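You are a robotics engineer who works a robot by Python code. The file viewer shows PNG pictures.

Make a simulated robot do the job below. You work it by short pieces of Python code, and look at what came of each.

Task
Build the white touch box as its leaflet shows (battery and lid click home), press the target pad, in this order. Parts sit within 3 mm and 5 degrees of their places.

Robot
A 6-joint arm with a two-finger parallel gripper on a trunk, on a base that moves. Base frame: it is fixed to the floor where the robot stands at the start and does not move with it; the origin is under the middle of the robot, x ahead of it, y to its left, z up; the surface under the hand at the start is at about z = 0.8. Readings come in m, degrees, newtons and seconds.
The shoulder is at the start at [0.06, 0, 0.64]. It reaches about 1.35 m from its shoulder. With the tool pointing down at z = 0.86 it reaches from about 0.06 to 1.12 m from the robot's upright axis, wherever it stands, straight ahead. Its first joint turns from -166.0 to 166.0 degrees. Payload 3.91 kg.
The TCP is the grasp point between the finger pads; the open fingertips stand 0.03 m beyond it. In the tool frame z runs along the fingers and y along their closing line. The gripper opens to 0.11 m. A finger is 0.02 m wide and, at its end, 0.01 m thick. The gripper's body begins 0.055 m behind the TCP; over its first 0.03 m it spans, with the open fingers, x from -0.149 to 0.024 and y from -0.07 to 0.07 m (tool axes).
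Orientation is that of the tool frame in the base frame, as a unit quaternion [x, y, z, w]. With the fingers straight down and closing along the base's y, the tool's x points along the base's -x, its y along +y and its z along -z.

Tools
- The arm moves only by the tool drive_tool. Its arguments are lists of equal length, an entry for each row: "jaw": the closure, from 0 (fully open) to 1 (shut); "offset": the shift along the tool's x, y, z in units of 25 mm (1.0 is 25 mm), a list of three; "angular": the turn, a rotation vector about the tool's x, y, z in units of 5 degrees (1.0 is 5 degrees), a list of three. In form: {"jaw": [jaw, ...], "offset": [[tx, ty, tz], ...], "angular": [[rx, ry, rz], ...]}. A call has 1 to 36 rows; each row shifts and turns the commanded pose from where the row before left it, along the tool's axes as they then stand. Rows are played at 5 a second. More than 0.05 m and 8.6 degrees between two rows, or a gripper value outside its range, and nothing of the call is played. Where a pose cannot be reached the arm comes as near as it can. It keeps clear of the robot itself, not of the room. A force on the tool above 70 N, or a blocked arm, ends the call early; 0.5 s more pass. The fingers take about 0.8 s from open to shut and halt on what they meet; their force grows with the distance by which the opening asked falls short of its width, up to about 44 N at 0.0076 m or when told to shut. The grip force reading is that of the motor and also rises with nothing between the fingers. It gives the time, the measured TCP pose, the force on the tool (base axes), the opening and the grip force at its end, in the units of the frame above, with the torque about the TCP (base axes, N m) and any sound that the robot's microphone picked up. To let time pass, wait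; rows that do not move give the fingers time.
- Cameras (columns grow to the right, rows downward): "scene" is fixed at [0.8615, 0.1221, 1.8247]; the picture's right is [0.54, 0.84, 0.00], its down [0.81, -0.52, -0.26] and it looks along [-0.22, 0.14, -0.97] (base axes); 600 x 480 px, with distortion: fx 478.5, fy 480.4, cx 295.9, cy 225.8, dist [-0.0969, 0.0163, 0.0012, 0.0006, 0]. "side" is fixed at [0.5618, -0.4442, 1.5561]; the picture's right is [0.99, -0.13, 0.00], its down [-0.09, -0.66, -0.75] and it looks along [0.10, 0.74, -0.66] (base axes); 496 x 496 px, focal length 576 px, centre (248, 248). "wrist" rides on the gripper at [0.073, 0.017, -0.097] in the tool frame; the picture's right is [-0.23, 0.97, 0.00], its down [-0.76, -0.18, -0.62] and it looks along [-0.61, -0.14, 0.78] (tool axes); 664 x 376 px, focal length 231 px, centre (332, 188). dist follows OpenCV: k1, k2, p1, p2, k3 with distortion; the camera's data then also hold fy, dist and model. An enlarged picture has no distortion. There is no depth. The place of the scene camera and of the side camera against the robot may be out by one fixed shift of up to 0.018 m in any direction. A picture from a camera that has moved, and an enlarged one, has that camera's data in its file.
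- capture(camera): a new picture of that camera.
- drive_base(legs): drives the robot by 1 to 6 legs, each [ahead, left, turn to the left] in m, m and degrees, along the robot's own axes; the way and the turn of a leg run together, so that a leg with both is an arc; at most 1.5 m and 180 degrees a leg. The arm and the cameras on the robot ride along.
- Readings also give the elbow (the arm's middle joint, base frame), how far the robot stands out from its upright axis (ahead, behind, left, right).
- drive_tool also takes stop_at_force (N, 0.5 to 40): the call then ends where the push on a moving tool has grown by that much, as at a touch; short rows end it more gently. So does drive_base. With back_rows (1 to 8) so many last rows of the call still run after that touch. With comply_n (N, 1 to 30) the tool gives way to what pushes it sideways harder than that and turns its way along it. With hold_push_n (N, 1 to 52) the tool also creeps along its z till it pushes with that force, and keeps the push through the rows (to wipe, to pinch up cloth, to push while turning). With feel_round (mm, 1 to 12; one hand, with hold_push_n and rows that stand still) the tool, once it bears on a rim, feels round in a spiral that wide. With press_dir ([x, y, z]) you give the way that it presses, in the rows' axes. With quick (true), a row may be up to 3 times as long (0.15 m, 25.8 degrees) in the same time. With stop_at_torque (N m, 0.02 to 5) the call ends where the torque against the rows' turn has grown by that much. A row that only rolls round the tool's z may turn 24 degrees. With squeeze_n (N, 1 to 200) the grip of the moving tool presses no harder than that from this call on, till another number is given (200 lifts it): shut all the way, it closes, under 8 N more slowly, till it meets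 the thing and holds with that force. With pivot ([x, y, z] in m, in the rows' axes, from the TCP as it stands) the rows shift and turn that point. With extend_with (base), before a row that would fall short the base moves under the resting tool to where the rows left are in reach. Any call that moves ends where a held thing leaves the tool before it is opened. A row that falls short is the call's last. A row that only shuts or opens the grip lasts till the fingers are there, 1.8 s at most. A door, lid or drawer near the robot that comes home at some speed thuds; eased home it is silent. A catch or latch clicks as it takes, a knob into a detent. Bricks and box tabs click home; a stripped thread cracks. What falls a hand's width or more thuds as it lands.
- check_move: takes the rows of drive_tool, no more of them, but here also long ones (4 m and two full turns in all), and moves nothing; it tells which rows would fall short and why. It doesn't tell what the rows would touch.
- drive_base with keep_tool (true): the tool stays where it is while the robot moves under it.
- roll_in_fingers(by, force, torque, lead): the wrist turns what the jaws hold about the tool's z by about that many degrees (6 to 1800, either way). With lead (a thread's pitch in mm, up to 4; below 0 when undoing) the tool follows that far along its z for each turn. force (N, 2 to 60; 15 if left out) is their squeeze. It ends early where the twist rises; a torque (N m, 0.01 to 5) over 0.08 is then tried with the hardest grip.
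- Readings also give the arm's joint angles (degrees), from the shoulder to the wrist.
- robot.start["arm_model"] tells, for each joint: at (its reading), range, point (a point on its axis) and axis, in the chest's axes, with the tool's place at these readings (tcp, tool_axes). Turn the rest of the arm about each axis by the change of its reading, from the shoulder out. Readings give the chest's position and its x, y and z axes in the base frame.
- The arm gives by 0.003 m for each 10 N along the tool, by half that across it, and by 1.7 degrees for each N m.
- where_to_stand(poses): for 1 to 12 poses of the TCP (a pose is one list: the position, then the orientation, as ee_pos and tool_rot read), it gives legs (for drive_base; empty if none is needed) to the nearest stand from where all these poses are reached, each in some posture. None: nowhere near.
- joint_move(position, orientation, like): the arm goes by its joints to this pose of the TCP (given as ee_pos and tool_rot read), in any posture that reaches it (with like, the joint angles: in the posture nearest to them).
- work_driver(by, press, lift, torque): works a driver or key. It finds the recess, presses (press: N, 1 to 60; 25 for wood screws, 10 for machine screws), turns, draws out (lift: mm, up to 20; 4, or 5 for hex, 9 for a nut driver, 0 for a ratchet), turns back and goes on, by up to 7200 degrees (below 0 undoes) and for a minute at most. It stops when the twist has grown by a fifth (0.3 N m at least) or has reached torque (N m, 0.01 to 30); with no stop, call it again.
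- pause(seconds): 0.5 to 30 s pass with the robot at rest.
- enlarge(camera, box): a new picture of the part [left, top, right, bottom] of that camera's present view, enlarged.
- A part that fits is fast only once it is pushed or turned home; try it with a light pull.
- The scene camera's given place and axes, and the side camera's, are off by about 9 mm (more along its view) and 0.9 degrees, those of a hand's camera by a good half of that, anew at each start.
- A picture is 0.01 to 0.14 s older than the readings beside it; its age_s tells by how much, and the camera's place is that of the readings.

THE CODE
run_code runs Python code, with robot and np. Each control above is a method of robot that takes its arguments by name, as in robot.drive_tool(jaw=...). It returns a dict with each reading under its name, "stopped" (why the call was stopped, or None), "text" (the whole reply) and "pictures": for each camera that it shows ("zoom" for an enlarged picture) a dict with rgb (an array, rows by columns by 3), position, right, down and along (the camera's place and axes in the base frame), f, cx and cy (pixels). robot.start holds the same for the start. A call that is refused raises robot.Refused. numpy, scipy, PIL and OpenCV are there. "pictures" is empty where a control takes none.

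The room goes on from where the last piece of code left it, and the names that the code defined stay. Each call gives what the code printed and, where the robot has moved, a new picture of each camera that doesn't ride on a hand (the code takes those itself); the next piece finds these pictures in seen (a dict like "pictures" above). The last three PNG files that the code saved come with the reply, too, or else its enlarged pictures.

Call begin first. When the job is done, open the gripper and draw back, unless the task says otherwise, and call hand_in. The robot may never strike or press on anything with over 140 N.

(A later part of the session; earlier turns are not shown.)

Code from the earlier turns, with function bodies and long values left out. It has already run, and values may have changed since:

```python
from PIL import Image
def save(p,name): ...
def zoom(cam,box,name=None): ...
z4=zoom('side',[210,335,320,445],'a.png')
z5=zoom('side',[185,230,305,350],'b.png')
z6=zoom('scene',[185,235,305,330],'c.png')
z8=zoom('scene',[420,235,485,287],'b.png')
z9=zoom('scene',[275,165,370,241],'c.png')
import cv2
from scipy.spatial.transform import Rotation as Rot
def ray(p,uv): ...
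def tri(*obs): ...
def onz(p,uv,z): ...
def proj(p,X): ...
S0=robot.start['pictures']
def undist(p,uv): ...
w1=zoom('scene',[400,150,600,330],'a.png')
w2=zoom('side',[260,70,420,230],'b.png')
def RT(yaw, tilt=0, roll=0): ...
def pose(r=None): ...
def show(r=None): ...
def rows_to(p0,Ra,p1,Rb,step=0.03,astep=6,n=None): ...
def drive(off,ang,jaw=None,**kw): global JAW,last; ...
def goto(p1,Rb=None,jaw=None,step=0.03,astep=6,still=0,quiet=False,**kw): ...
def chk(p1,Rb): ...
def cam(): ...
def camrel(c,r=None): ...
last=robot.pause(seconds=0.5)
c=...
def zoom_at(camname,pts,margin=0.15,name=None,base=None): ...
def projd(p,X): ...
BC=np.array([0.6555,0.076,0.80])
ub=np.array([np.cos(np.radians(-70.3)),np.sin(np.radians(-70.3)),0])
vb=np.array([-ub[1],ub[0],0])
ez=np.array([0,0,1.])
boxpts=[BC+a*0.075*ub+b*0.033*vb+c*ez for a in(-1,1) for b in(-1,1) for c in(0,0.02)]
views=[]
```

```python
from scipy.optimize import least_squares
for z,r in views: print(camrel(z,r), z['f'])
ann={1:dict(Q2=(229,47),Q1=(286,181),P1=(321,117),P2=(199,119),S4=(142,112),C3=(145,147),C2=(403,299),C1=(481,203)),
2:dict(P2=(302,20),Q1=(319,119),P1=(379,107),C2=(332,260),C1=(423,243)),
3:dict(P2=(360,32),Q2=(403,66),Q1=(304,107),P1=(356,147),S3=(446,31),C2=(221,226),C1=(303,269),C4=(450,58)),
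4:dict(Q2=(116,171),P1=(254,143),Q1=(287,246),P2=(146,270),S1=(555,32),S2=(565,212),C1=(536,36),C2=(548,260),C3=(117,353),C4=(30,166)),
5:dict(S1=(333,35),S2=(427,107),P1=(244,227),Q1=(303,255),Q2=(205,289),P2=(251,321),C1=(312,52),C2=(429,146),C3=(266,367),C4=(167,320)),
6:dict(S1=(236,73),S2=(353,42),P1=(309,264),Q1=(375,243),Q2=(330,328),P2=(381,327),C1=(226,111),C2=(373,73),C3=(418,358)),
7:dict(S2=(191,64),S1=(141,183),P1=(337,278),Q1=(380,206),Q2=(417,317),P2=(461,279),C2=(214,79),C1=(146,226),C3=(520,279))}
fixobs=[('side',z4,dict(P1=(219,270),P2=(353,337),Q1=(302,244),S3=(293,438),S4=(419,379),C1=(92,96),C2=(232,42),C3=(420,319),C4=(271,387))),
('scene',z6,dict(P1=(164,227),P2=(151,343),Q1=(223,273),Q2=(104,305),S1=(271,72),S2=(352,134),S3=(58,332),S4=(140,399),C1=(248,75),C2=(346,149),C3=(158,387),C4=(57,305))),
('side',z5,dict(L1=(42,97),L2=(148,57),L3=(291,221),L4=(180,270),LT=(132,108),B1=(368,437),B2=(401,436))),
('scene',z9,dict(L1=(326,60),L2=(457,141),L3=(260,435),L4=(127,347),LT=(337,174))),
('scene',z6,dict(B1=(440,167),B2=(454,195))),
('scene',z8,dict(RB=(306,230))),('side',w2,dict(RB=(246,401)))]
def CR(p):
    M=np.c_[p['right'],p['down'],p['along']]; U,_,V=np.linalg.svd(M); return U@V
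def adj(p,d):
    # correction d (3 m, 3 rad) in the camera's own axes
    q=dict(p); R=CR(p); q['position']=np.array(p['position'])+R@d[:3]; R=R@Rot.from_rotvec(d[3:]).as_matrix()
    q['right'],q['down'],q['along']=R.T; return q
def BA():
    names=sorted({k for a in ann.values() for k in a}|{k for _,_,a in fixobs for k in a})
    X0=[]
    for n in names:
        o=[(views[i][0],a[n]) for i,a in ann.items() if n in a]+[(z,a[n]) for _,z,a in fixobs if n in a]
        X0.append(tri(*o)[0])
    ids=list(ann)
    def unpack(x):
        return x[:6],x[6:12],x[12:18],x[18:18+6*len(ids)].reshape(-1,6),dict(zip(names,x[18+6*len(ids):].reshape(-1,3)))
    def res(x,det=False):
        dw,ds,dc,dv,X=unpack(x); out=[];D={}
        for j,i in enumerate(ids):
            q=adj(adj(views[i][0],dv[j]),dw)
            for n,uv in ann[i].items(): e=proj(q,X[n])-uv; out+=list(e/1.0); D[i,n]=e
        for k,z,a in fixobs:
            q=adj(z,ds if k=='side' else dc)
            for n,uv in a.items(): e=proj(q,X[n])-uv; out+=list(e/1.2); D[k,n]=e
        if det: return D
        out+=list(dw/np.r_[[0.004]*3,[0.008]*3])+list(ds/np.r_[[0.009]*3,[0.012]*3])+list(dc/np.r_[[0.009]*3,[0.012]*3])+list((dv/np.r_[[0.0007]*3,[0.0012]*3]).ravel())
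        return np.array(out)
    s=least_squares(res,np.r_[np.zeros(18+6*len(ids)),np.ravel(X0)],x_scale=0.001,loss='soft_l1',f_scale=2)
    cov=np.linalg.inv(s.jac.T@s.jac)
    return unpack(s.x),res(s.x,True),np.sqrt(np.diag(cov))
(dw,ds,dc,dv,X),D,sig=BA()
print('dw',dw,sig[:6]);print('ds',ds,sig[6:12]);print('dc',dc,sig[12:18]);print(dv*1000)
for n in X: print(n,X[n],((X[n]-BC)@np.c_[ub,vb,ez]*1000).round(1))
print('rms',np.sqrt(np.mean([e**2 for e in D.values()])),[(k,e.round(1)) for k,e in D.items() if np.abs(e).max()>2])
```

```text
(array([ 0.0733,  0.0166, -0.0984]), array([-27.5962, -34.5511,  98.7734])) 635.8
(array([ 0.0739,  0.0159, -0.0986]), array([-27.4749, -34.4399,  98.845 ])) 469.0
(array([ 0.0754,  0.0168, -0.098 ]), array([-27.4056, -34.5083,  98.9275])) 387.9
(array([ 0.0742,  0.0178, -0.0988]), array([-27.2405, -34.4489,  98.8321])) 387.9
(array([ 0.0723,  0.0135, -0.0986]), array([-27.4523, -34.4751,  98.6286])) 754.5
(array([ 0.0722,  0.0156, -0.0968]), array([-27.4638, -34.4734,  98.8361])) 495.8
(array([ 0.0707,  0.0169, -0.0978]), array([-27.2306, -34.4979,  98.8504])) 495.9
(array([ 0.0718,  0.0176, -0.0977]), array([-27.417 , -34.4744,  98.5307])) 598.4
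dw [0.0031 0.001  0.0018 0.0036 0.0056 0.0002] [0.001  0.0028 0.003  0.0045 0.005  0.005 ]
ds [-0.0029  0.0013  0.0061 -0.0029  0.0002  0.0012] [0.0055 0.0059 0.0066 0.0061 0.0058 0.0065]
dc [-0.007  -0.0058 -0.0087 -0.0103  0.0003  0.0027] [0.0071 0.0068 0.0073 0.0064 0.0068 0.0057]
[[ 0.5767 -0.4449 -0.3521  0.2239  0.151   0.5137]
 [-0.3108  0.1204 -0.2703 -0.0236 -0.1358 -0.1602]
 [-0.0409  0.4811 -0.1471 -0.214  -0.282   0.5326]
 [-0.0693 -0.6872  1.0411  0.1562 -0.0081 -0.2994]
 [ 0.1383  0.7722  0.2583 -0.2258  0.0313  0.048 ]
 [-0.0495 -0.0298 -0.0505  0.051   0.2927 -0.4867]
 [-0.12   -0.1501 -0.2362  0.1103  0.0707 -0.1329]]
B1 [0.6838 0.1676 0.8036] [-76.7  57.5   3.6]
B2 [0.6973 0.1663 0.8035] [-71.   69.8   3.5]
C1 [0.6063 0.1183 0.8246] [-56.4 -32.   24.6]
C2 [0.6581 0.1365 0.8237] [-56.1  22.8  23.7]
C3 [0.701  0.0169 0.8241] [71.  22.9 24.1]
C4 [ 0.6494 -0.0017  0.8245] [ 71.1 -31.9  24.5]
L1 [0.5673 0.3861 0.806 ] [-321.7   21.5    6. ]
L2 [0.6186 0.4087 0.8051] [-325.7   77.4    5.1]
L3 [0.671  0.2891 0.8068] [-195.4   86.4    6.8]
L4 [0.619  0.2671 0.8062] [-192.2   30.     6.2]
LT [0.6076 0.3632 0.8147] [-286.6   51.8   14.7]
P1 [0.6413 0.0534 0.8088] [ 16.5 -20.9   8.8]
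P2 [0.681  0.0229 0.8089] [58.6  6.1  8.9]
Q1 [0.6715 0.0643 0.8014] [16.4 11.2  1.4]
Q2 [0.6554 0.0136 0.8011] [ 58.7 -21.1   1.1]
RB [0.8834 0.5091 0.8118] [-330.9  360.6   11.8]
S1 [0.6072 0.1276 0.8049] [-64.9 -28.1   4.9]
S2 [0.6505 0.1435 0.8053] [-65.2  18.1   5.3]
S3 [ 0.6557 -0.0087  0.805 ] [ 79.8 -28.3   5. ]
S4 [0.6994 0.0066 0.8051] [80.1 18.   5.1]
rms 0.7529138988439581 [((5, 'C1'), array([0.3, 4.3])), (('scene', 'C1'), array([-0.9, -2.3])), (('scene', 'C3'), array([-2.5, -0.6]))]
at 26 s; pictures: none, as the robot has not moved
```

```python
def W(p): return adj(p,dw)
def SD(p): return adj(p,ds)
def SC(p): return adj(p,dc)
print('wall',onz(SC(w1),(328,194),0.795),onz(SC(w1),(135,478),0.795), tri((SC(w1),(328,194)),(SD(w2),(198,284))))
for uv in [(293,113),(152,214),(288,386),(428,283),(183,215),(380,292)]:
    print(onz(SC(z8),uv,0.797))
goto([0.60,0.12,1.0],RT(-100))
goto([0.60,0.12,1.0],RT(20),astep=8)
goto([0.58,0.25,1.0],RT(140),astep=8)
goto([0.66,0.50,1.0],RT(182),astep=8)
print(last['joint angles'])
chk([0.84,0.508,0.92],RT(182,20))
chk([0.873,0.508,0.83],RT(182,20))
```

```text
wall [0.8918 0.6865 0.795 ] [0.995  0.3967 0.795 ] (array([0.8926, 0.6891, 0.7897]), [0.0006986971615553321, 0.0006986971615551377])
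[0.8587 0.5299 0.797 ]
[0.8602 0.4852 0.797 ]
[0.9123 0.4874 0.797 ]
[0.9106 0.5318 0.797 ]
[0.8645 0.4915 0.797 ]
[0.906  0.5206 0.797 ]
t 26.8 p [0.5987 0.1221 1.0003] ypr [-100.14   -0.4     0.12] F [0.3, 0.7, -0.2] T [0.02, 0.0, -0.01] w 0.1099 ff 0.0 stop None
t 30.6 p [0.6    0.1198 1.0004] ypr [20.39  0.03  0.47] F [0.0, -0.5, 1.0] T [-0.06, -0.01, 0.0] w 0.1099 ff 0.1 stop None
t 34.2 p [0.581  0.2482 1.0006] ypr [139.87   0.29   0.14] F [-0.1, -0.5, 0.7] T [0.0, 0.02, 0.03] w 0.1099 ff 0.1 stop None
t 37.1 p [0.6608 0.5019 0.9996] ypr [-178.17   -0.23   -0.12] F [0.5, -0.5, 0.9] T [0.0, 0.02, -0.01] w 0.1099 ff 0.1 stop None
[-39.9, 18.2, 0.0, 74.5, 0.2, 87.1, -142.1]
every row is in reach
every row is in reach
at 37 s; pictures: scene, side
```

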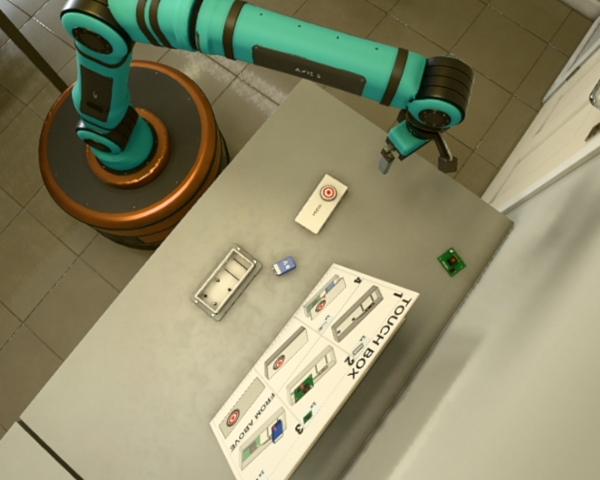

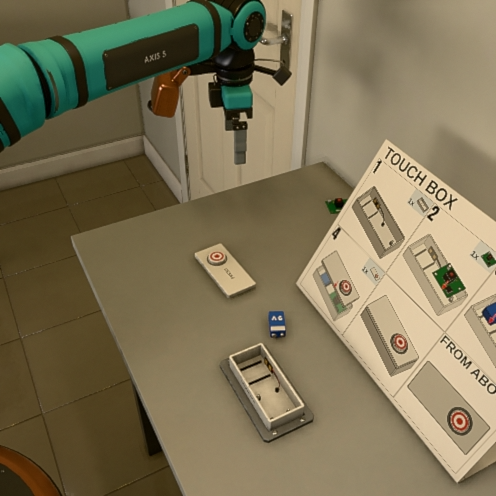

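```python
def tipgo(tip,R,**kw): return goto(np.array(tip)-0.03*R[:,2],R,**kw)
def tip(r=None):
    p,R=pose(r); return p+0.03*R[:,2]
Rg=RT(182.3,20)
tipgo([0.78,0.508,0.92],Rg,jaw=0.6)
tipgo([0.855,0.508,0.88],Rg,step=0.02,still=2)
brd=[np.array([0.8854+a*0.03,0.5086+b*0.027,0.80]) for a in(-1,1) for b in(-1,1)]
b1=zoom_at('wrist',brd,0.1,'a.png'); rb1=last
save(cam(),'b.png')
s=zoom('side',[260,70,420,230],'c.png')
```

```text
t 38.7 p [0.7694 0.5062 0.9492] ypr [-177.7    20.04   -0.18] F [-0.2, -1.1, 0.2] T [-0.02, 0.01, 0.02] w 0.0441 ff 0.1 stop None
t 40.4 p [0.8436 0.5078 0.9074] ypr [-177.72   20.17   -0.29] F [-0.3, 0.8, -0.4] T [0.05, 0.02, 0.01] w 0.0441 ff 0.0 stop None
   > mean force: [0.29, -0.14, -0.24]
at 40 s; pictures: scene, side, a.png, b.png, c.png
```

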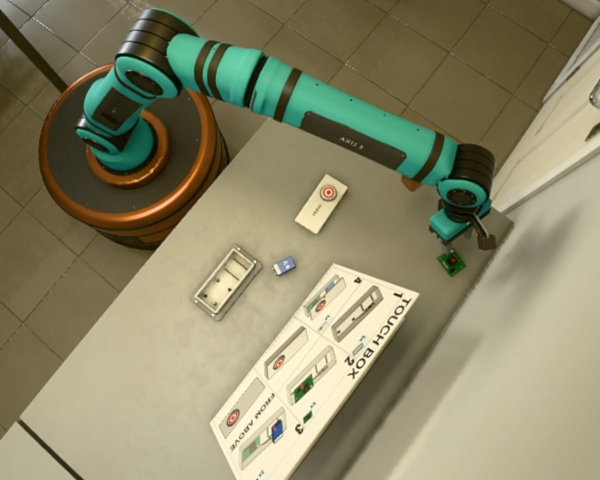

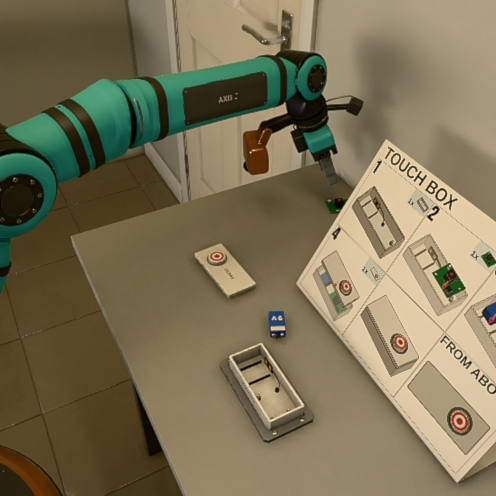

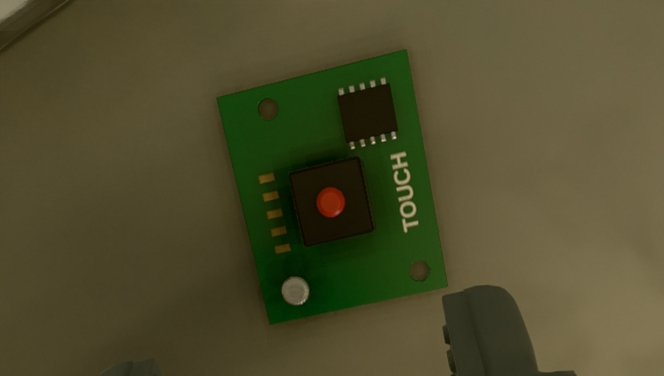

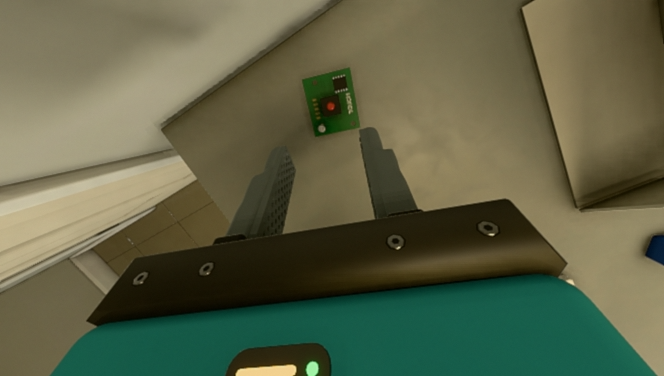

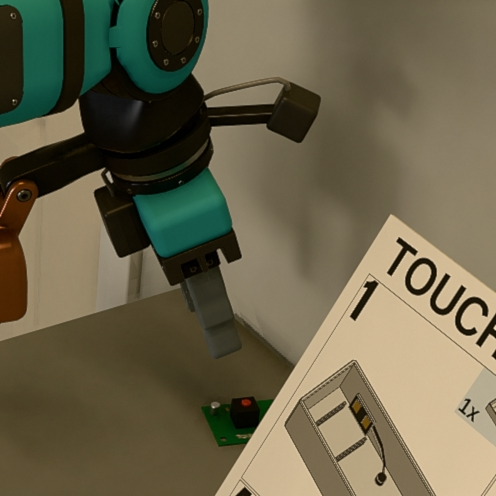

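```python
bw=dict(K1=(447,287),K2=(270,324),K3=(218,97),K4=(407,49),H1=(420,270),H2=(267,108),RB=(331,202),CAP=(295,291))
bs=dict(K1=(152,214),K2=(293,113),K3=(428,283),K4=(288,386),H1=(183,215),H2=(380,292),RB=(306,230),CAP=(290,150))
zb=zoom('side',[318,190,352,224],'a.png')
for k in bw: print(k,tri((W(b1),bw[k]),(SC(z8),bs[k])),onz(W(b1),bw[k],0.794))
print('wall',onz(W(cam()),(162,126),0.7925))
print('cam far corner',ray(SD(s),(320,95)), W(b1)['position'])
print(onz(SD(s),(320,95),1.04))
big=cv2.resize(b1['rgb'][30:350,190:480],None,fx=3,fy=3,interpolation=cv2.INTER_CUBIC); Image.fromarray(np.clip(big*1.8,0,255).astype('uint8')).save('b.png')
```

```text
K1 (array([0.8605, 0.4822, 0.8052]), [0.000368905285369515, 0.0003689052853697905]) [0.86   0.4818 0.794 ]
K2 (array([0.8594, 0.5234, 0.8126]), [0.0007593963042192193, 0.0007593963042192132]) [0.8585 0.5262 0.794 ]
K3 (array([0.9091, 0.525 , 0.8134]), [0.0007226604135257752, 0.0007226604135255974]) [0.9112 0.528  0.794 ]
K4 (array([0.9114, 0.484 , 0.8064]), [0.0003423893911243046, 0.0003423893911243897]) [0.913  0.4836 0.794 ]
H1 (array([0.8651, 0.4878, 0.8067]), [0.0006710083554649995, 0.0006710083554652464]) [0.865  0.4877 0.794 ]
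H2 (array([0.9051, 0.5153, 0.8103]), [0.00029612152648251394, 0.00029612152648254874]) [0.9068 0.5172 0.794 ]
RB (array([0.8832, 0.5038, 0.8256]), [5.2827041689478375e-05, 5.28270416894315e-05]) [0.884  0.5062 0.794 ]
CAP (array([0.8661, 0.5157, 0.817 ]), [0.0005172103037458417, 0.000517210303745613]) [0.8653 0.5185 0.794 ]
wall [0.8953 0.6806 0.7925]
cam far corner (array([ 0.5594, -0.4402,  1.5511]), array([ 0.3043,  0.8387, -0.4517])) [0.8781 0.4886 1.0233]
[0.9036 0.5087 1.04  ]
at 40 s; pictures: a.png, b.png
```

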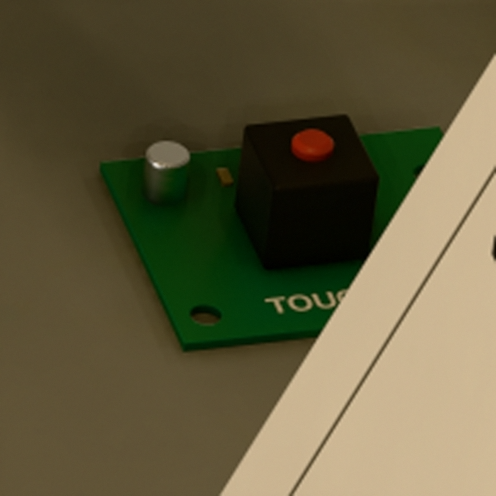

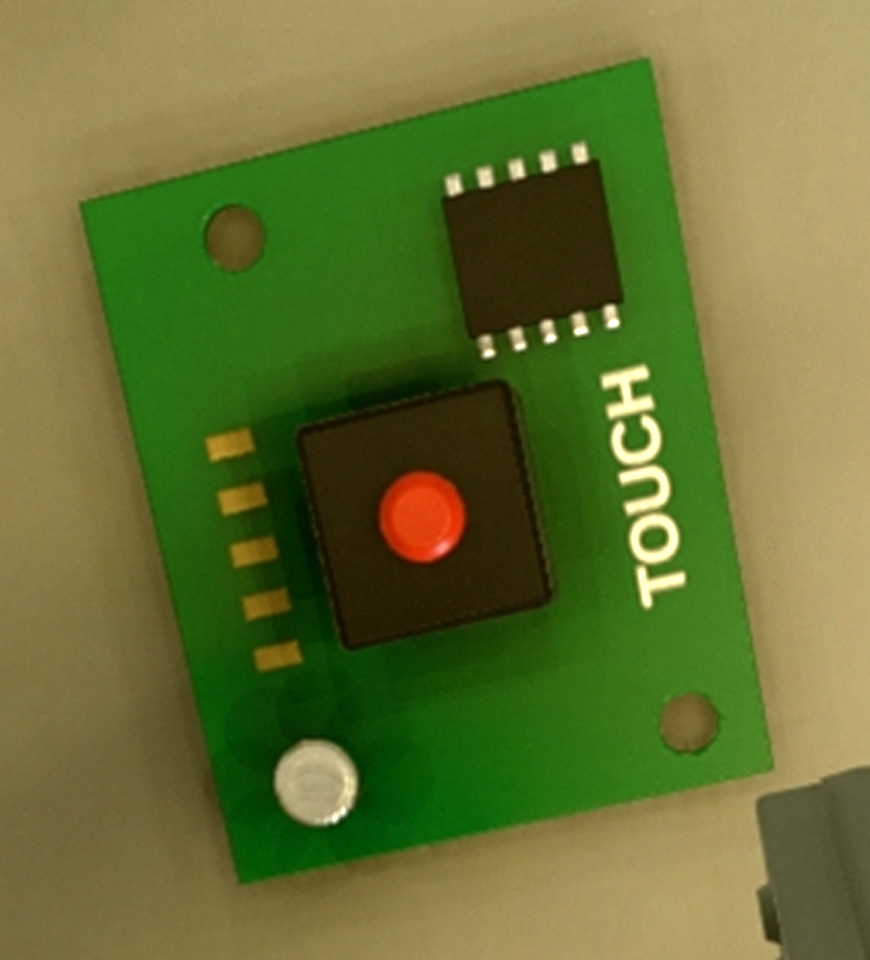

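```python
def b3(x,y): return (190+(x+0.5)/3-0.5,30+(y+0.5)/3-0.5)
bw=dict(K1=b3(773,769),K2=b3(240,884),K3=b3(80,203),K4=b3(650,58),H1=b3(689,721),H2=b3(234,237),RB=b3(422,516),CAP=b3(316,783),T1=b3(554,603),T2=b3(342,652),T3=b3(296,427),T4=b3(512,378))
bsd=dict(K1=(185,346),K2=(100,164),H1=(205,315),RB=(313,141),CAP=(167,153),T1=(268,187),T2=(245,125),T3=(348,115),T4=(379,176))
for k in bsd: print(k,tri((W(b1),bw[k]),(SD(zb),bsd[k])))
```

```text
K1 (array([0.8595, 0.4821, 0.7966]), [0.000981181012592752, 0.0009811810125927264])
K2 (array([0.8576, 0.5264, 0.7963]), [0.0011253143238562841, 0.0011253143238561221])
H1 (array([0.8641, 0.4882, 0.797 ]), [0.0011756360231639825, 0.0011756360231638058])
RB (array([0.8826, 0.5051, 0.8141]), [0.001068278545133316, 0.001068278545133148])
CAP (array([0.8649, 0.5176, 0.8043]), [0.0011254847155209432, 0.0011254847155211958])
T1 (array([0.8745, 0.4969, 0.8126]), [0.0016082112264256814, 0.0016082112264257861])
T2 (array([0.8745, 0.5128, 0.8121]), [0.000933710049013564, 0.000933710049013902])
T3 (array([0.8902, 0.5132, 0.8121]), [0.0011051634364391846, 0.0011051634364390172])
T4 (array([0.8906, 0.4972, 0.813 ]), [0.001136814735508349, 0.0011368147355084062])
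at 40 s; pictures: none, as the robot has not moved
```

```python
tipgo([0.825,0.505,0.82],Rg,jaw=0.72,step=0.02,still=1)
t=tip(); tipgo([t[0],t[1],0.792],Rg,step=0.002,stop_at_force=3)
print(tip()); print(last['text'])
s=zoom('side',[260,130,360,230],'c.png')
```

```text
t 41.6 p [0.815  0.5074 0.8498] ypr [-177.6    19.69    0.42] F [-0.3, 0.1, 0.0] T [0.03, 0.04, 0.03] w 0.0313 ff 0.0 stop None
t 44.3 p [0.8157 0.5049 0.8313] ypr [-177.66   19.92    0.06] F [-1.6, 0.3, 0.6] T [0.05, 0.07, -0.01] w 0.0313 ff 0.0 stop stopped in row 11: the force on the tool changed by as much as was asked; the commanded pose now lies on the row's line, as far along as the tool got
[0.8259 0.5053 0.8031]
time: 44.3
ee_pos: [0.8157, 0.5049, 0.8313]
tool_rot: [0.985, 0.02, 0.173, -0.003]
wrist_force: [-1.6, 0.3, 0.6]
torque: [0.05, 0.07, -0.01]
gripper_width: 0.0313
finger_force: 0.0
joint angles: [-36.3, 26.8, 0.0, 80.5, -13.3, 56.4, -140.2]
elbow: [0.3084, 0.18, 1.1467]
joints allow a turn about the tool's z of: [310.0, -30.0]
robot x, y, heading: [-0.0023, -0.0019, -0.0]
stands out: [0.871, 0.305, 0.574, 0.305]
chest position: [0.0625, 0.002, 0.6389]
chest axes: [[1.0, 0.0, -0.0043], [0.0, 1.0, -0.0025], [0.0043, 0.0025, 1.0]]
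stopped in row 11: the force on the tool changed by as much as was asked; the commanded pose now lies on the row's line, as far along as the tool got
at 44 s; pictures: scene, side, c.png
```

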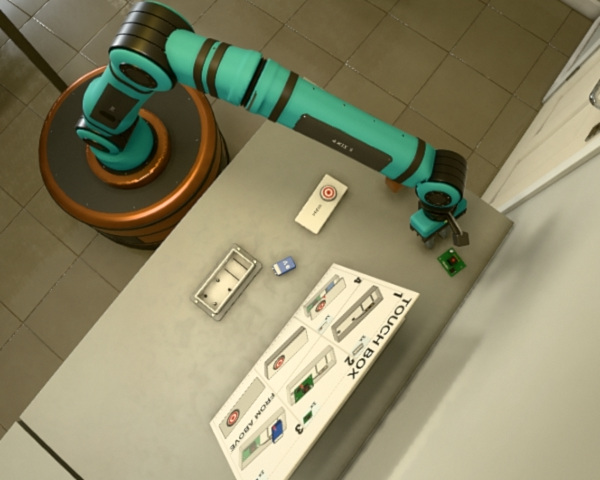

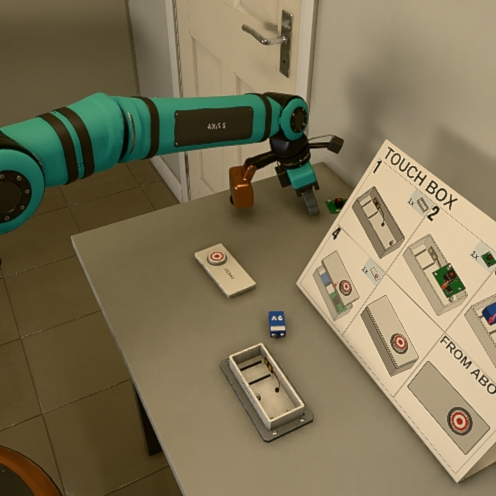

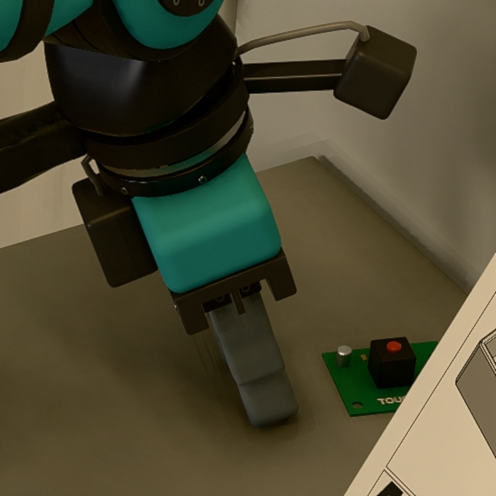

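```python
def rel(d,still=3,dyaw=0,quiet=False,**kw):
    p,R=pose(); d=np.array(d,float)
    n=int(max(1,np.ceil(np.linalg.norm(d)/kw.pop('step',0.02))))
    off,ang=rows_to(p,R,p+d,Rot.from_euler('z',dyaw,degrees=True).as_matrix()@R,n=n)
    r=drive(off+[[0,0,0]]*still,ang+[[0,0,0]]*still,**kw)
    if not quiet: show(r)
    return r
for i in range(4):
    r=rel([0,0,-0.0005],still=4); print(tip(), cam()['position'])
    if r['mean force'][2]>4: break
```

```text
t 45.5 p [0.8157 0.5047 0.8313] ypr [-177.78   19.92    0.04] F [0.9, 1.6, 1.5] T [0.09, -0.03, -0.01] w 0.0313 ff 0.6 stop None
   > mean force: [-0.04, 0.17, 0.37]
[0.8259 0.5051 0.8031] [0.8531 0.4881 0.9479]
t 46.5 p [0.8144 0.5042 0.8309] ypr [-177.56   19.92   -0.04] F [-0.3, -0.1, 2.5] T [0.06, 0.05, 0.04] w 0.0314 ff 0.0 stop None
   > mean force: [-0.56, 0.21, 2.02]
[0.8246 0.5047 0.8027] [0.8532 0.4877 0.9479]
t 47.6 p [0.8144 0.5042 0.8309] ypr [-177.56   19.92   -0.04] F [-0.8, 0.5, 2.1] T [0.01, -0.01, -0.03] w 0.0314 ff 0.1 stop None
   > mean force: [-0.88, 0.18, 2.47]
[0.8246 0.5047 0.8027] [0.8532 0.4877 0.9479]
t 48.7 p [0.8144 0.5042 0.8309] ypr [-177.56   19.92   -0.04] F [-0.6, 0.3, 5.6] T [-0.02, 0.0, 0.03] w 0.0314 ff 0.1 stop None
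   > mean force: [-0.89, 0.23, 4.64]
[0.8246 0.5047 0.8027] [0.8531 0.4877 0.9479]
at 49 s; pictures: scene, side
```

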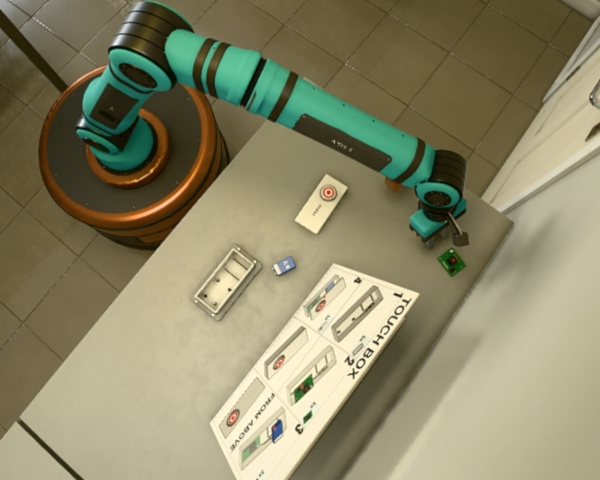

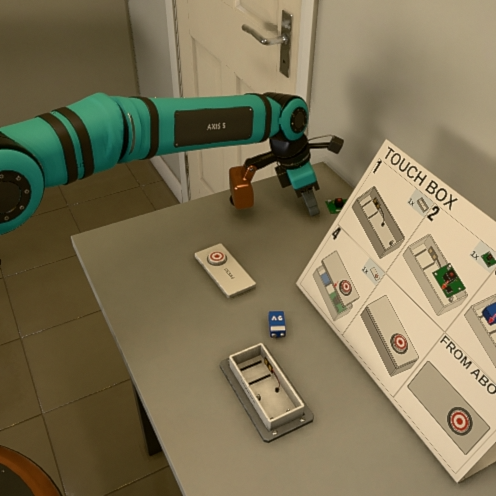

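```python
rel([0,0,0.035],still=2)
b2=zoom_at('wrist',brd,0.1,'a.png'); rb2=last
views.append((b1,rb1)); ann[8]=dict(bw)
fixobs=fixobs[:5]+[('scene',z8,bs),('side',zb,bsd)]
ZC={'K1':0.8013,'K2':0.8013,'K3':0.8013,'K4':0.8013,'H1':0.8013,'H2':0.8013}
t_he=np.array([0.0728,0.0165,-0.0975])
def avgpose(z,r):
    # average the two noisy pose readings
    q=dict(z); p,R=pose(r); q['position']=(np.array(z['position'])+p+R@t_he)/2; return q
def BA():
    names=sorted({k for a in ann.values() for k in a}|{k for _,_,a in fixobs for k in a})
    X0=[]
    for n in names:
        o=[(views[i][0],a[n]) for i,a in ann.items() if n in a]+[(z,a[n]) for _,z,a in fixobs if n in a]
        X0.append(onz(o[0][0],o[0][1],0.801) if n in ZC else tri(*o)[0])
    ids=list(ann); V={i:avgpose(*views[i]) for i in ids}
    def unpack(x):
        return x[:6],x[6:12],x[12:18],x[18:18+6*len(ids)].reshape(-1,6),dict(zip(names,x[18+6*len(ids):].reshape(-1,3)))
    def res(x,det=False):
        dw,ds,dc,dv,X=unpack(x); out=[];D={}
        for j,i in enumerate(ids):
            q=adj(adj(V[i],dv[j]),dw)
            for n,uv in ann[i].items(): e=proj(q,X[n])-uv; out+=list(e/1.0); D[i,n]=e
        for k,z,a in fixobs:
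            q=adj(z,ds if k=='side' else dc)
            for n,uv in a.items(): e=proj(q,X[n])-uv; out+=list(e/max(1.2,z['f']/2500)); D[k,n]=e
        if det: return D
        out+=[(X[n][2]-v)/0.0005 for n,v in ZC.items()]
        out+=list(dw/np.r_[[0.004]*3,[0.008]*3])+list(ds/np.r_[[0.009]*3,[0.012]*3])+list(dc/np.r_[[0.009]*3,[0.012]*3])+list((dv/np.r_[[0.0006]*3,[0.0012]*3]).ravel())
        return np.array(out)
    s=least_squares(res,np.r_[np.zeros(18+6*len(ids)),np.ravel(X0)],x_scale=0.001,loss='soft_l1',f_scale=2)
    cov=np.linalg.inv(s.jac.T@s.jac)
    return unpack(s.x),res(s.x,True),np.sqrt(np.diag(cov))
(dw,ds,dc,dv,X),D,sig=BA()
print('dw',dw,sig[:6]);print('ds',ds,sig[6:12]);print('dc',dc,sig[12:18]);print(dv*1000)
for n in X: print(n,X[n],((X[n]-BC)@np.c_[ub,vb,ez]*1000).round(1))
print('rms',np.sqrt(np.mean([e**2 for e in D.values()])),[(k,e.round(1)) for k,e in D.items() if np.abs(e).max()>2])
```

```text
t 49.6 p [0.8157 0.5036 0.8642] ypr [-177.56   19.92   -0.04] F [0.3, 0.2, -0.2] T [-0.02, -0.01, 0.03] w 0.0314 ff 0.1 stop None
   > mean force: [-0.33, 0.16, 0.32]
dw [ 0.0032  0.0038 -0.0007  0.0039  0.0044  0.0018] [0.001  0.0013 0.001  0.0043 0.0039 0.003 ]
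ds [-0.0053  0.0006  0.0101 -0.0004  0.0027  0.002 ] [0.0044 0.0041 0.0031 0.0037 0.0041 0.0043]
dc [-0.0041 -0.0064 -0.0043 -0.0101 -0.003   0.0044] [0.0064 0.0062 0.0022 0.006  0.0058 0.0019]
[[ 0.8649 -0.3063 -0.4192  0.2414  0.4002  0.6314]
 [-0.22   -0.104  -0.352   0.1804 -0.1295 -0.1541]
 [-0.1027  0.5734 -0.1618 -0.358  -0.3449  0.5047]
 [-0.4346 -0.2644  0.9555 -0.0554 -0.2902 -0.4267]
 [ 0.27    0.2834  0.3082 -0.0194  0.1973  0.0874]
 [ 0.1256  0.0439  0.0238 -0.0201  0.4288 -0.4352]
 [-0.2655 -0.1408 -0.1734  0.1333 -0.0851 -0.1883]
 [-0.0364  0.0392 -0.0213 -0.0181 -0.0747  0.0385]]
B1 [0.6833 0.1677 0.8093] [-76.9  57.1   9.3]
B2 [0.6967 0.1664 0.8091] [-71.2  69.3   9.1]
C1 [0.6064 0.1189 0.8297] [-57.  -31.7  29.7]
C2 [0.6578 0.1369 0.8288] [-56.6  22.7  28.8]
C3 [0.7001 0.0182 0.8292] [69.5 22.5 29.2]
C4 [ 0.6489 -0.0002  0.8296] [ 69.5 -31.9  29.6]
CAP [0.8638 0.5175 0.8088] [-345.5  344.9    8.8]
H1 [0.8629 0.4884 0.8013] [-318.4  334.3    1.3]
H2 [0.9038 0.5171 0.8013] [-331.6  382.4    1.3]
K1 [0.8583 0.4824 0.8012] [-314.2  327.9    1.2]
K2 [0.8566 0.5262 0.8013] [-356.1  341.1    1.3]
K3 [0.9083 0.5282 0.8013] [-340.5  390.4    1.3]
K4 [0.91   0.4844 0.8013] [-298.7  377.2    1.3]
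L1 [0.5684 0.3839 0.8125] [-319.3   21.8   12.5]
L2 [0.6193 0.4062 0.8118] [-323.1   77.2   11.8]
L3 [0.6709 0.288  0.8129] [-194.4   85.9   12.9]
L4 [0.6193 0.2662 0.8122] [-191.3   30.1   12.2]
LT [0.6083 0.3613 0.821 ] [-284.5   51.8   21. ]
P1 [0.641  0.0545 0.814 ] [ 15.3 -20.9  14. ]
P2 [0.6803 0.0242 0.8142] [57.1  5.9 14.2]
Q1 [0.671  0.0653 0.8067] [15.3 11.   6.7]
Q2 [0.6549 0.0151 0.8064] [ 57.2 -21.1   6.4]
RB [0.8813 0.5052 0.8183] [-327.9  357.2   18.3]
S1 [0.6073 0.1282 0.8101] [-65.4 -27.8  10.1]
S2 [0.6503 0.1439 0.8106] [-65.6  18.   10.6]
S3 [ 0.6552 -0.0071  0.8101] [ 78.1 -28.3  10.1]
S4 [0.6985 0.0081 0.8102] [78.4 17.6 10.2]
T1 [0.8736 0.4969 0.817 ] [-322.8  347.2   17. ]
T2 [0.8731 0.5128 0.8166] [-337.9  352.1   16.6]
T3 [0.8889 0.5132 0.8164] [-333.   367.1   16.4]
T4 [0.8892 0.4974 0.8171] [-317.9  362.1   17.1]
rms 0.8215654653320287 [((5, 'C1'), array([0.3, 4.4])), (('scene', 'C1'), array([-0.8, -2.3])), (('scene', 'C3'), array([-2.8, -0.6])), (('side', 'T1'), array([5.9, 0.7])), (('side', 'T2'), array([-2.1, -0.4]))]
at 50 s; pictures: scene, side, a.png
```

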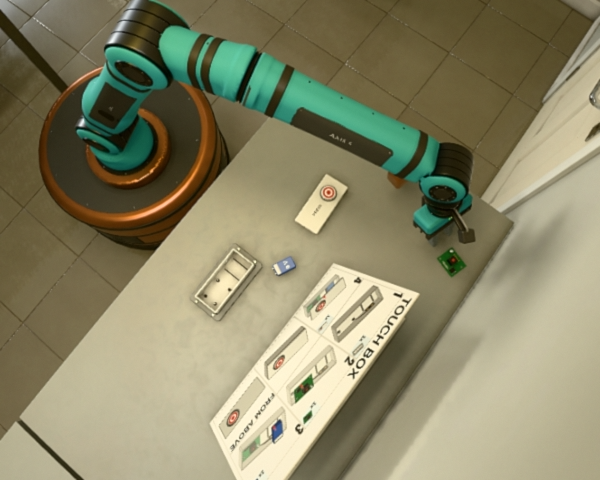

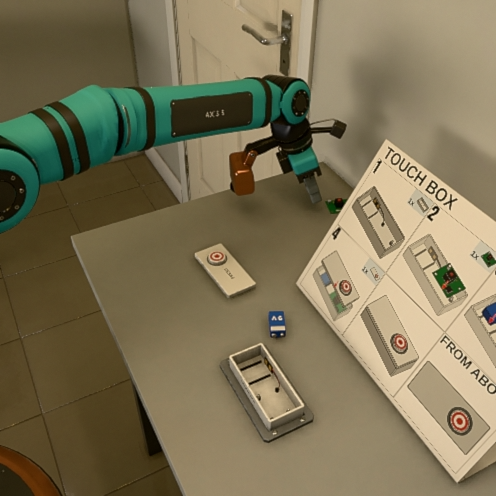

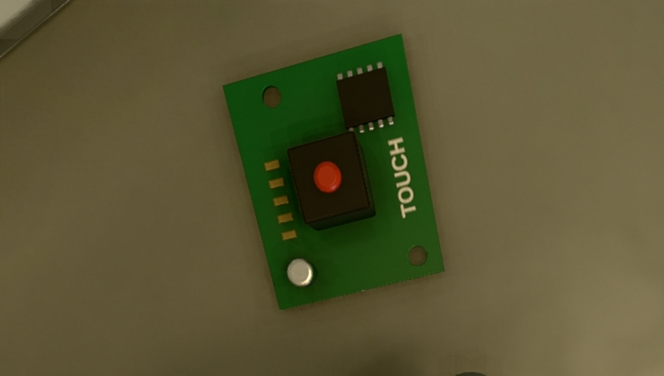

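```python
Rg=RT(182.2,20)
tipgo([0.883,0.5051,0.826],Rg,step=0.015,still=3); print(tip())
def wz(name,box=None,gain=1.0):
    z=zoom('wrist',box or [262,105,412,190])
    if name: Image.fromarray(np.clip(z['rgb']*gain,0,255).astype('uint8')).save(name)
    return z
b3_=wz('a.png',[250,95,420,191],1.7); rb3=last
s=zoom('side',[285,125,385,225],'b.png')
s2=zoom('scene',[400,170,540,282],'c.png')
```

```text
t 51.2 p [0.8721 0.5046 0.8565] ypr [-177.56   19.92   -0.04] F [0.9, 0.1, -0.7] T [0.0, 0.01, -0.01] w 0.0314 ff 0.1 stop None
   > mean force: [0.25, 0.02, 0.11]
[0.8823 0.5051 0.8283]
at 51 s; pictures: scene, side, a.png, b.png, c.png
```

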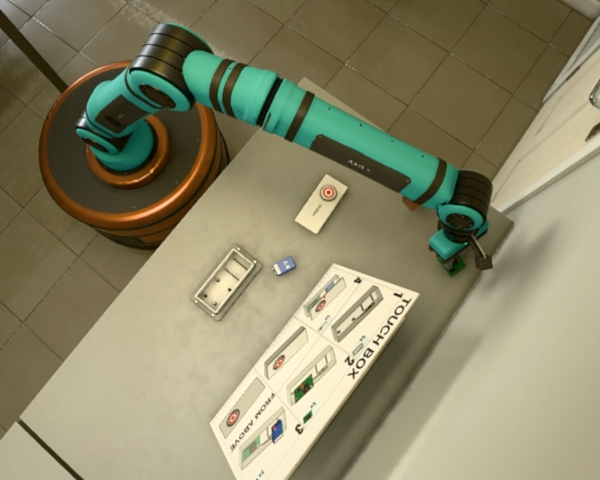

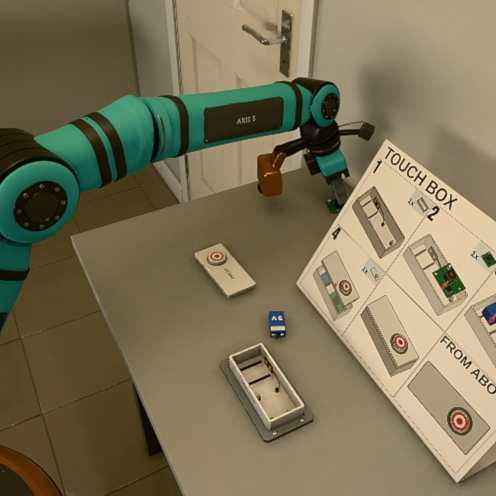

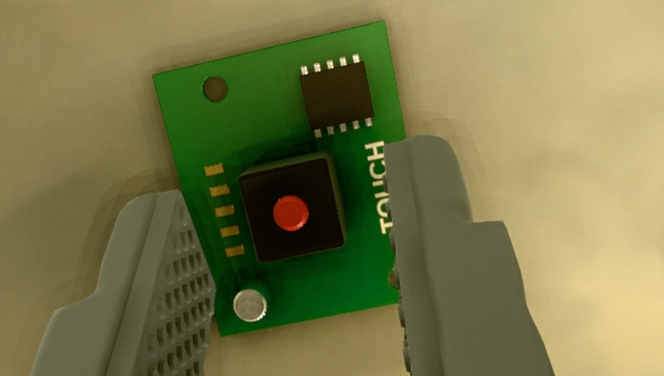

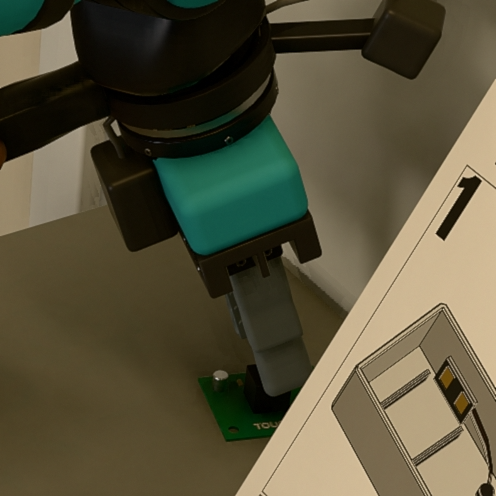

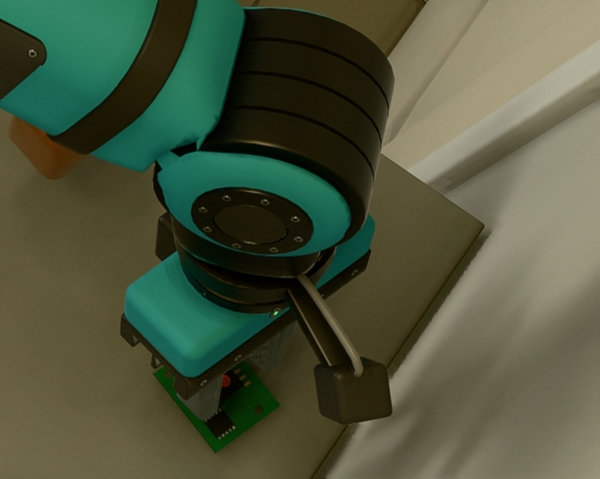

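```python
from scipy.ndimage import map_coordinates, gaussian_filter
def WP(z,r): return W(avgpose(z,r))
def projs(p,Xs):
    v=np.atleast_2d(Xs)-p['position']; d=v@p['along']
    return np.c_[p['cx']+p['f']*(v@p['right'])/d,p['cy']+p['f']*(v@p['down'])/d]
def toolcam(z):
    # camera in the tool frame (fixed hand-eye)
    q=dict(z); q['position']=t_he; q['right'],q['down'],q['along']=R_he.T; return W(q)
R_he=Rot.from_matrix([pose(r)[1].T@CR(z) for z,r in views]).mean().as_matrix()
def draw(p,polys,name,gain=1.0,sc=1.5,cols=None):
    im=cv2.resize(np.clip(p['rgb']*gain,0,255).astype('uint8'),None,fx=sc,fy=sc,interpolation=cv2.INTER_CUBIC)
    for i,P in enumerate(polys):
        uv=(projs(p,P)+0.5)*sc-0.5
        cv2.polylines(im,[np.round(uv*16).astype(np.int32)],False,(cols[i] if cols else (255,0,255)),1,cv2.LINE_AA,4)
    Image.fromarray(im).save(name); return im
def circ(c,r,n=24): return np.array([[c[0]+r*np.cos(a),c[1]+r*np.sin(a),c[2]] for a in np.linspace(0,2*np.pi,n+1)])
def rect(c,a,b): return np.array([[c[0]+i*a,c[1]+j*b,c[2]] for i,j in [(-1,-1),(1,-1),(1,1),(-1,1),(-1,-1)]])
def T(x): return x[:3],Rot.from_rotvec(x[3:]).as_matrix()
def tf(P,tR): return np.asarray(P)@tR[1].T+tR[0]
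def pnp(p,pts,uvs,t0,Ra,w=None):
    def f(x):
        e=(projs(p,tf(pts,(t0+x[:3],Ra@Rot.from_rotvec(x[3:]).as_matrix())))-uvs).ravel()
        return e if w is None else np.r_[e,x/w]
    s=least_squares(f,np.zeros(6),x_scale=0.001)
    return (t0+s.x[:3],Ra@Rot.from_rotvec(s.x[3:]).as_matrix()),np.sqrt(np.mean(s.fun**2))
def Rz(a): return Rot.from_euler('z',a,degrees=True).as_matrix()
def ypr(R): return Rot.from_matrix(R).as_euler('ZYX',degrees=True).round(2)
Bc=np.mean([X[k] for k in ('K1','K2','K3','K4')],0)
for k in bw: print(k,((X[k]-Bc)@Rz(2.2)*1000/0.996).round(1))
BM={k:(X[k]-Bc)@Rz(2.2)/0.996 for k in bw}
BM.update(K1=[-.026,-.022,0],K2=[-.026,.022,0],K3=[.026,.022,0],K4=[.026,-.022,0],H1=[-.021,-.016,0],H2=[.021,.011,0])
ob=dict(K2=(220,336),K3=(153,74),K4=(385,20),H2=(215,89),RB=(291,213),CAP=(250,305))
tc=toolcam(b3_); p,R=pose(rb3)
(tb,Rb),e=pnp(tc,[BM[k] for k in ob],np.array(list(ob.values())),R.T@(Bc-p),R.T@Rz(2.2),w=np.r_[[1]*3,0.003,0.003,1])
print(tb,e,'world',p+R@tb,ypr(R@Rb))
def fingers(w):
    out=[]
    for s in(-1,1):
        out.append(np.array([[0.01,s*w/2,0.0],[0.01,s*w/2,0.03],[-0.01,s*w/2,0.03],[-0.01,s*w/2,0.0]]))
        out.append(np.array([[0.01,s*w/2,0.03],[0.01,s*(w/2+0.01),0.03],[0.01,s*(w/2+0.01),0.01]]))
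    return out
boardpolys=[rect([0,0,0],.026,.022),circ(BM['H1'],.0019),circ(BM['H2'],.0019),rect([-.002,0,.0155],.008,.008)]
draw(tc,fingers(0.0314)+[tf(P,(tb,Rb)) for P in boardpolys],'a.png',1.7)
```

```text
K1 [-26.  -22.   -0.1]
K2 [-25.9  22.    0. ]
K3 [26.  22.   0.1]
K4 [ 26. -22.   0.]
H1 [-21.1 -16.1   0.1]
H2 [21.  11.   0.1]
RB [-2.  -0.  17.1]
CAP [-19.1  13.    7.6]
T1 [-10.   -8.   15.7]
T2 [-9.9  7.9 15.3]
T3 [ 5.9  7.8 15.2]
T4 [ 5.7 -8.2 15.9]
[-0.0082 -0.0026  0.0563] 0.28474693451432326 world [0.8834 0.5077 0.8008] [ 2.2  -0.01  0.01]
at 51 s; pictures: a.png
```

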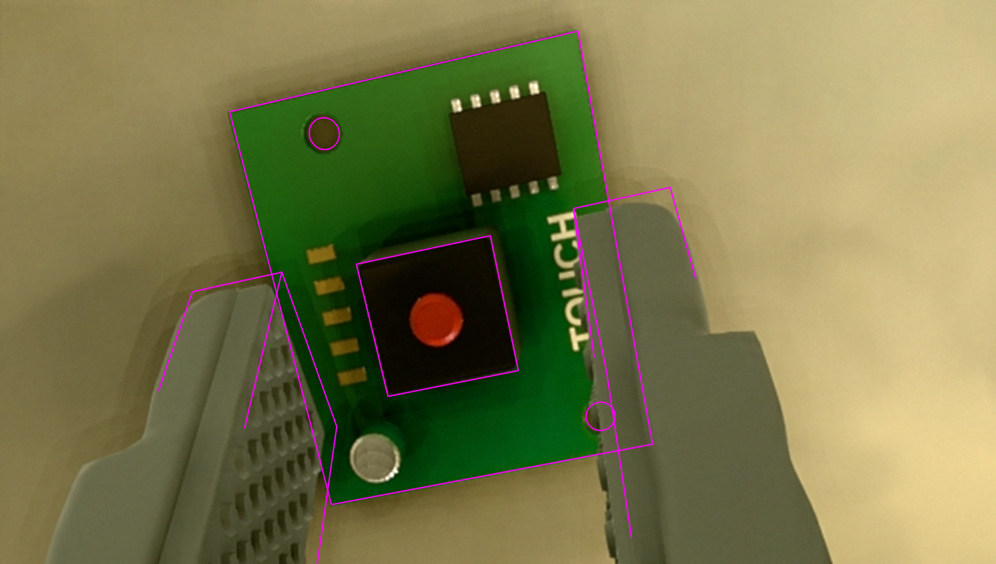

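```python
rel([0.0007,0.0026,0],still=1)
rel([0,0,-0.022],step=0.003,stop_at_force=4,still=2); print(tip())
b4=wz('a.png',[250,105,420,201],1.7); rb4=last
s=zoom('side',[310,175,360,225],'b.png')
```

```text
t 51.7 p [0.8738 0.5069 0.8566] ypr [-177.54   19.92    0.08] F [0.3, -0.6, 0.1] T [-0.04, 0.01, 0.02] w 0.0314 ff 0.0 stop None
t 53.9 p [0.8733 0.5078 0.8332] ypr [-177.56   19.92   -0.04] F [-0.3, 0.6, 0.6] T [-0.01, 0.0, 0.04] w 0.0314 ff 0.2 stop None
   > mean force: [-0.07, -0.05, -0.15]
[0.8835 0.5083 0.805 ]
at 54 s; pictures: scene, side, a.png, b.png
```

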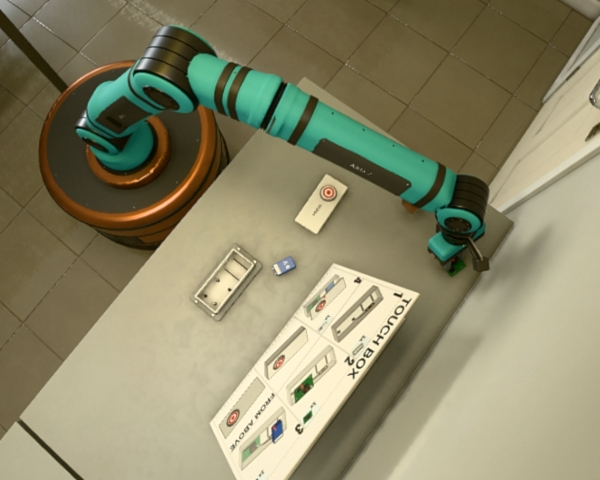

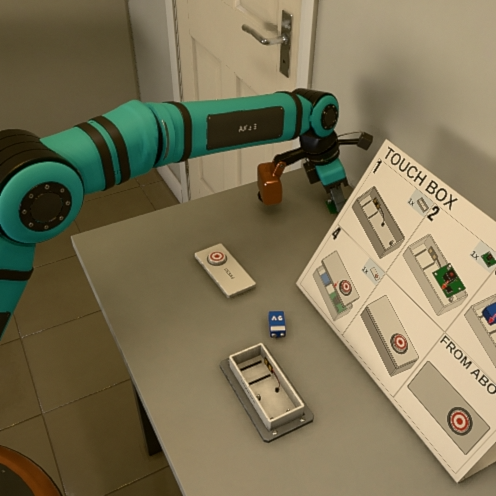

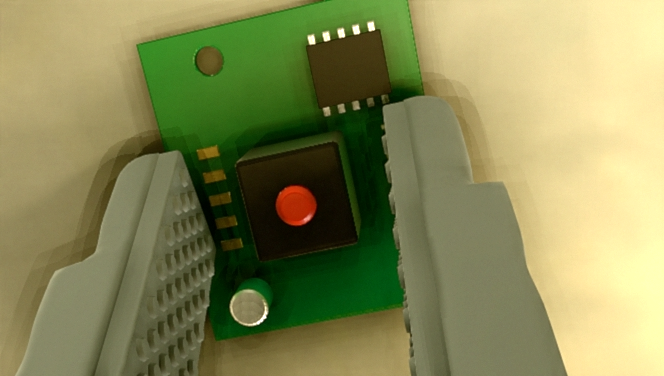

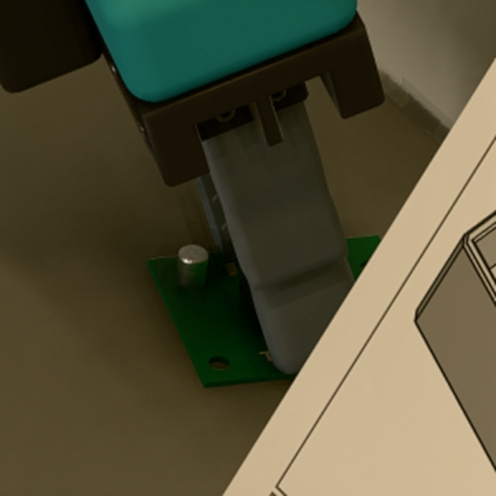

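```python
def grip(j,n=4,**kw):
    r=drive([[0,0,0]]*n,[[0,0,0]]*n,jaw=j,**kw); show(r); return r
grip(1.0,n=7,squeeze_n=25)
rel([-0.002,0,0.012],step=0.004,still=1)
rel([-0.012,0,0.03],step=0.01,still=2)
b5=wz('a.png',[245,95,425,197],1.7); rb5=last
s=zoom('side',[300,155,365,220],'b.png')
```

```text
t 56.3 p [0.873  0.5078 0.8334] ypr [-177.78   20.04    0.04] F [-0.1, -0.1, 1.9] T [0.03, -0.03, 0.0] w 0.0147 ff 25.3 stop None
   > mean force: [0.11, -0.14, 1.21]
t 57.5 p [0.8703 0.5063 0.8451] ypr [-177.9    19.92    0.02] F [0.6, 0.6, -1.2] T [0.01, 0.03, 0.01] w 0.0147 ff 25.8 stop None
t 58.9 p [0.8598 0.5074 0.8729] ypr [-177.9    19.92    0.02] F [-0.3, 0.2, -1.3] T [0.04, 0.01, 0.0] w 0.0147 ff 25.8 stop None
   > mean force: [-0.06, -0.1, 0.18]
at 59 s; pictures: scene, side, a.png, b.png
```

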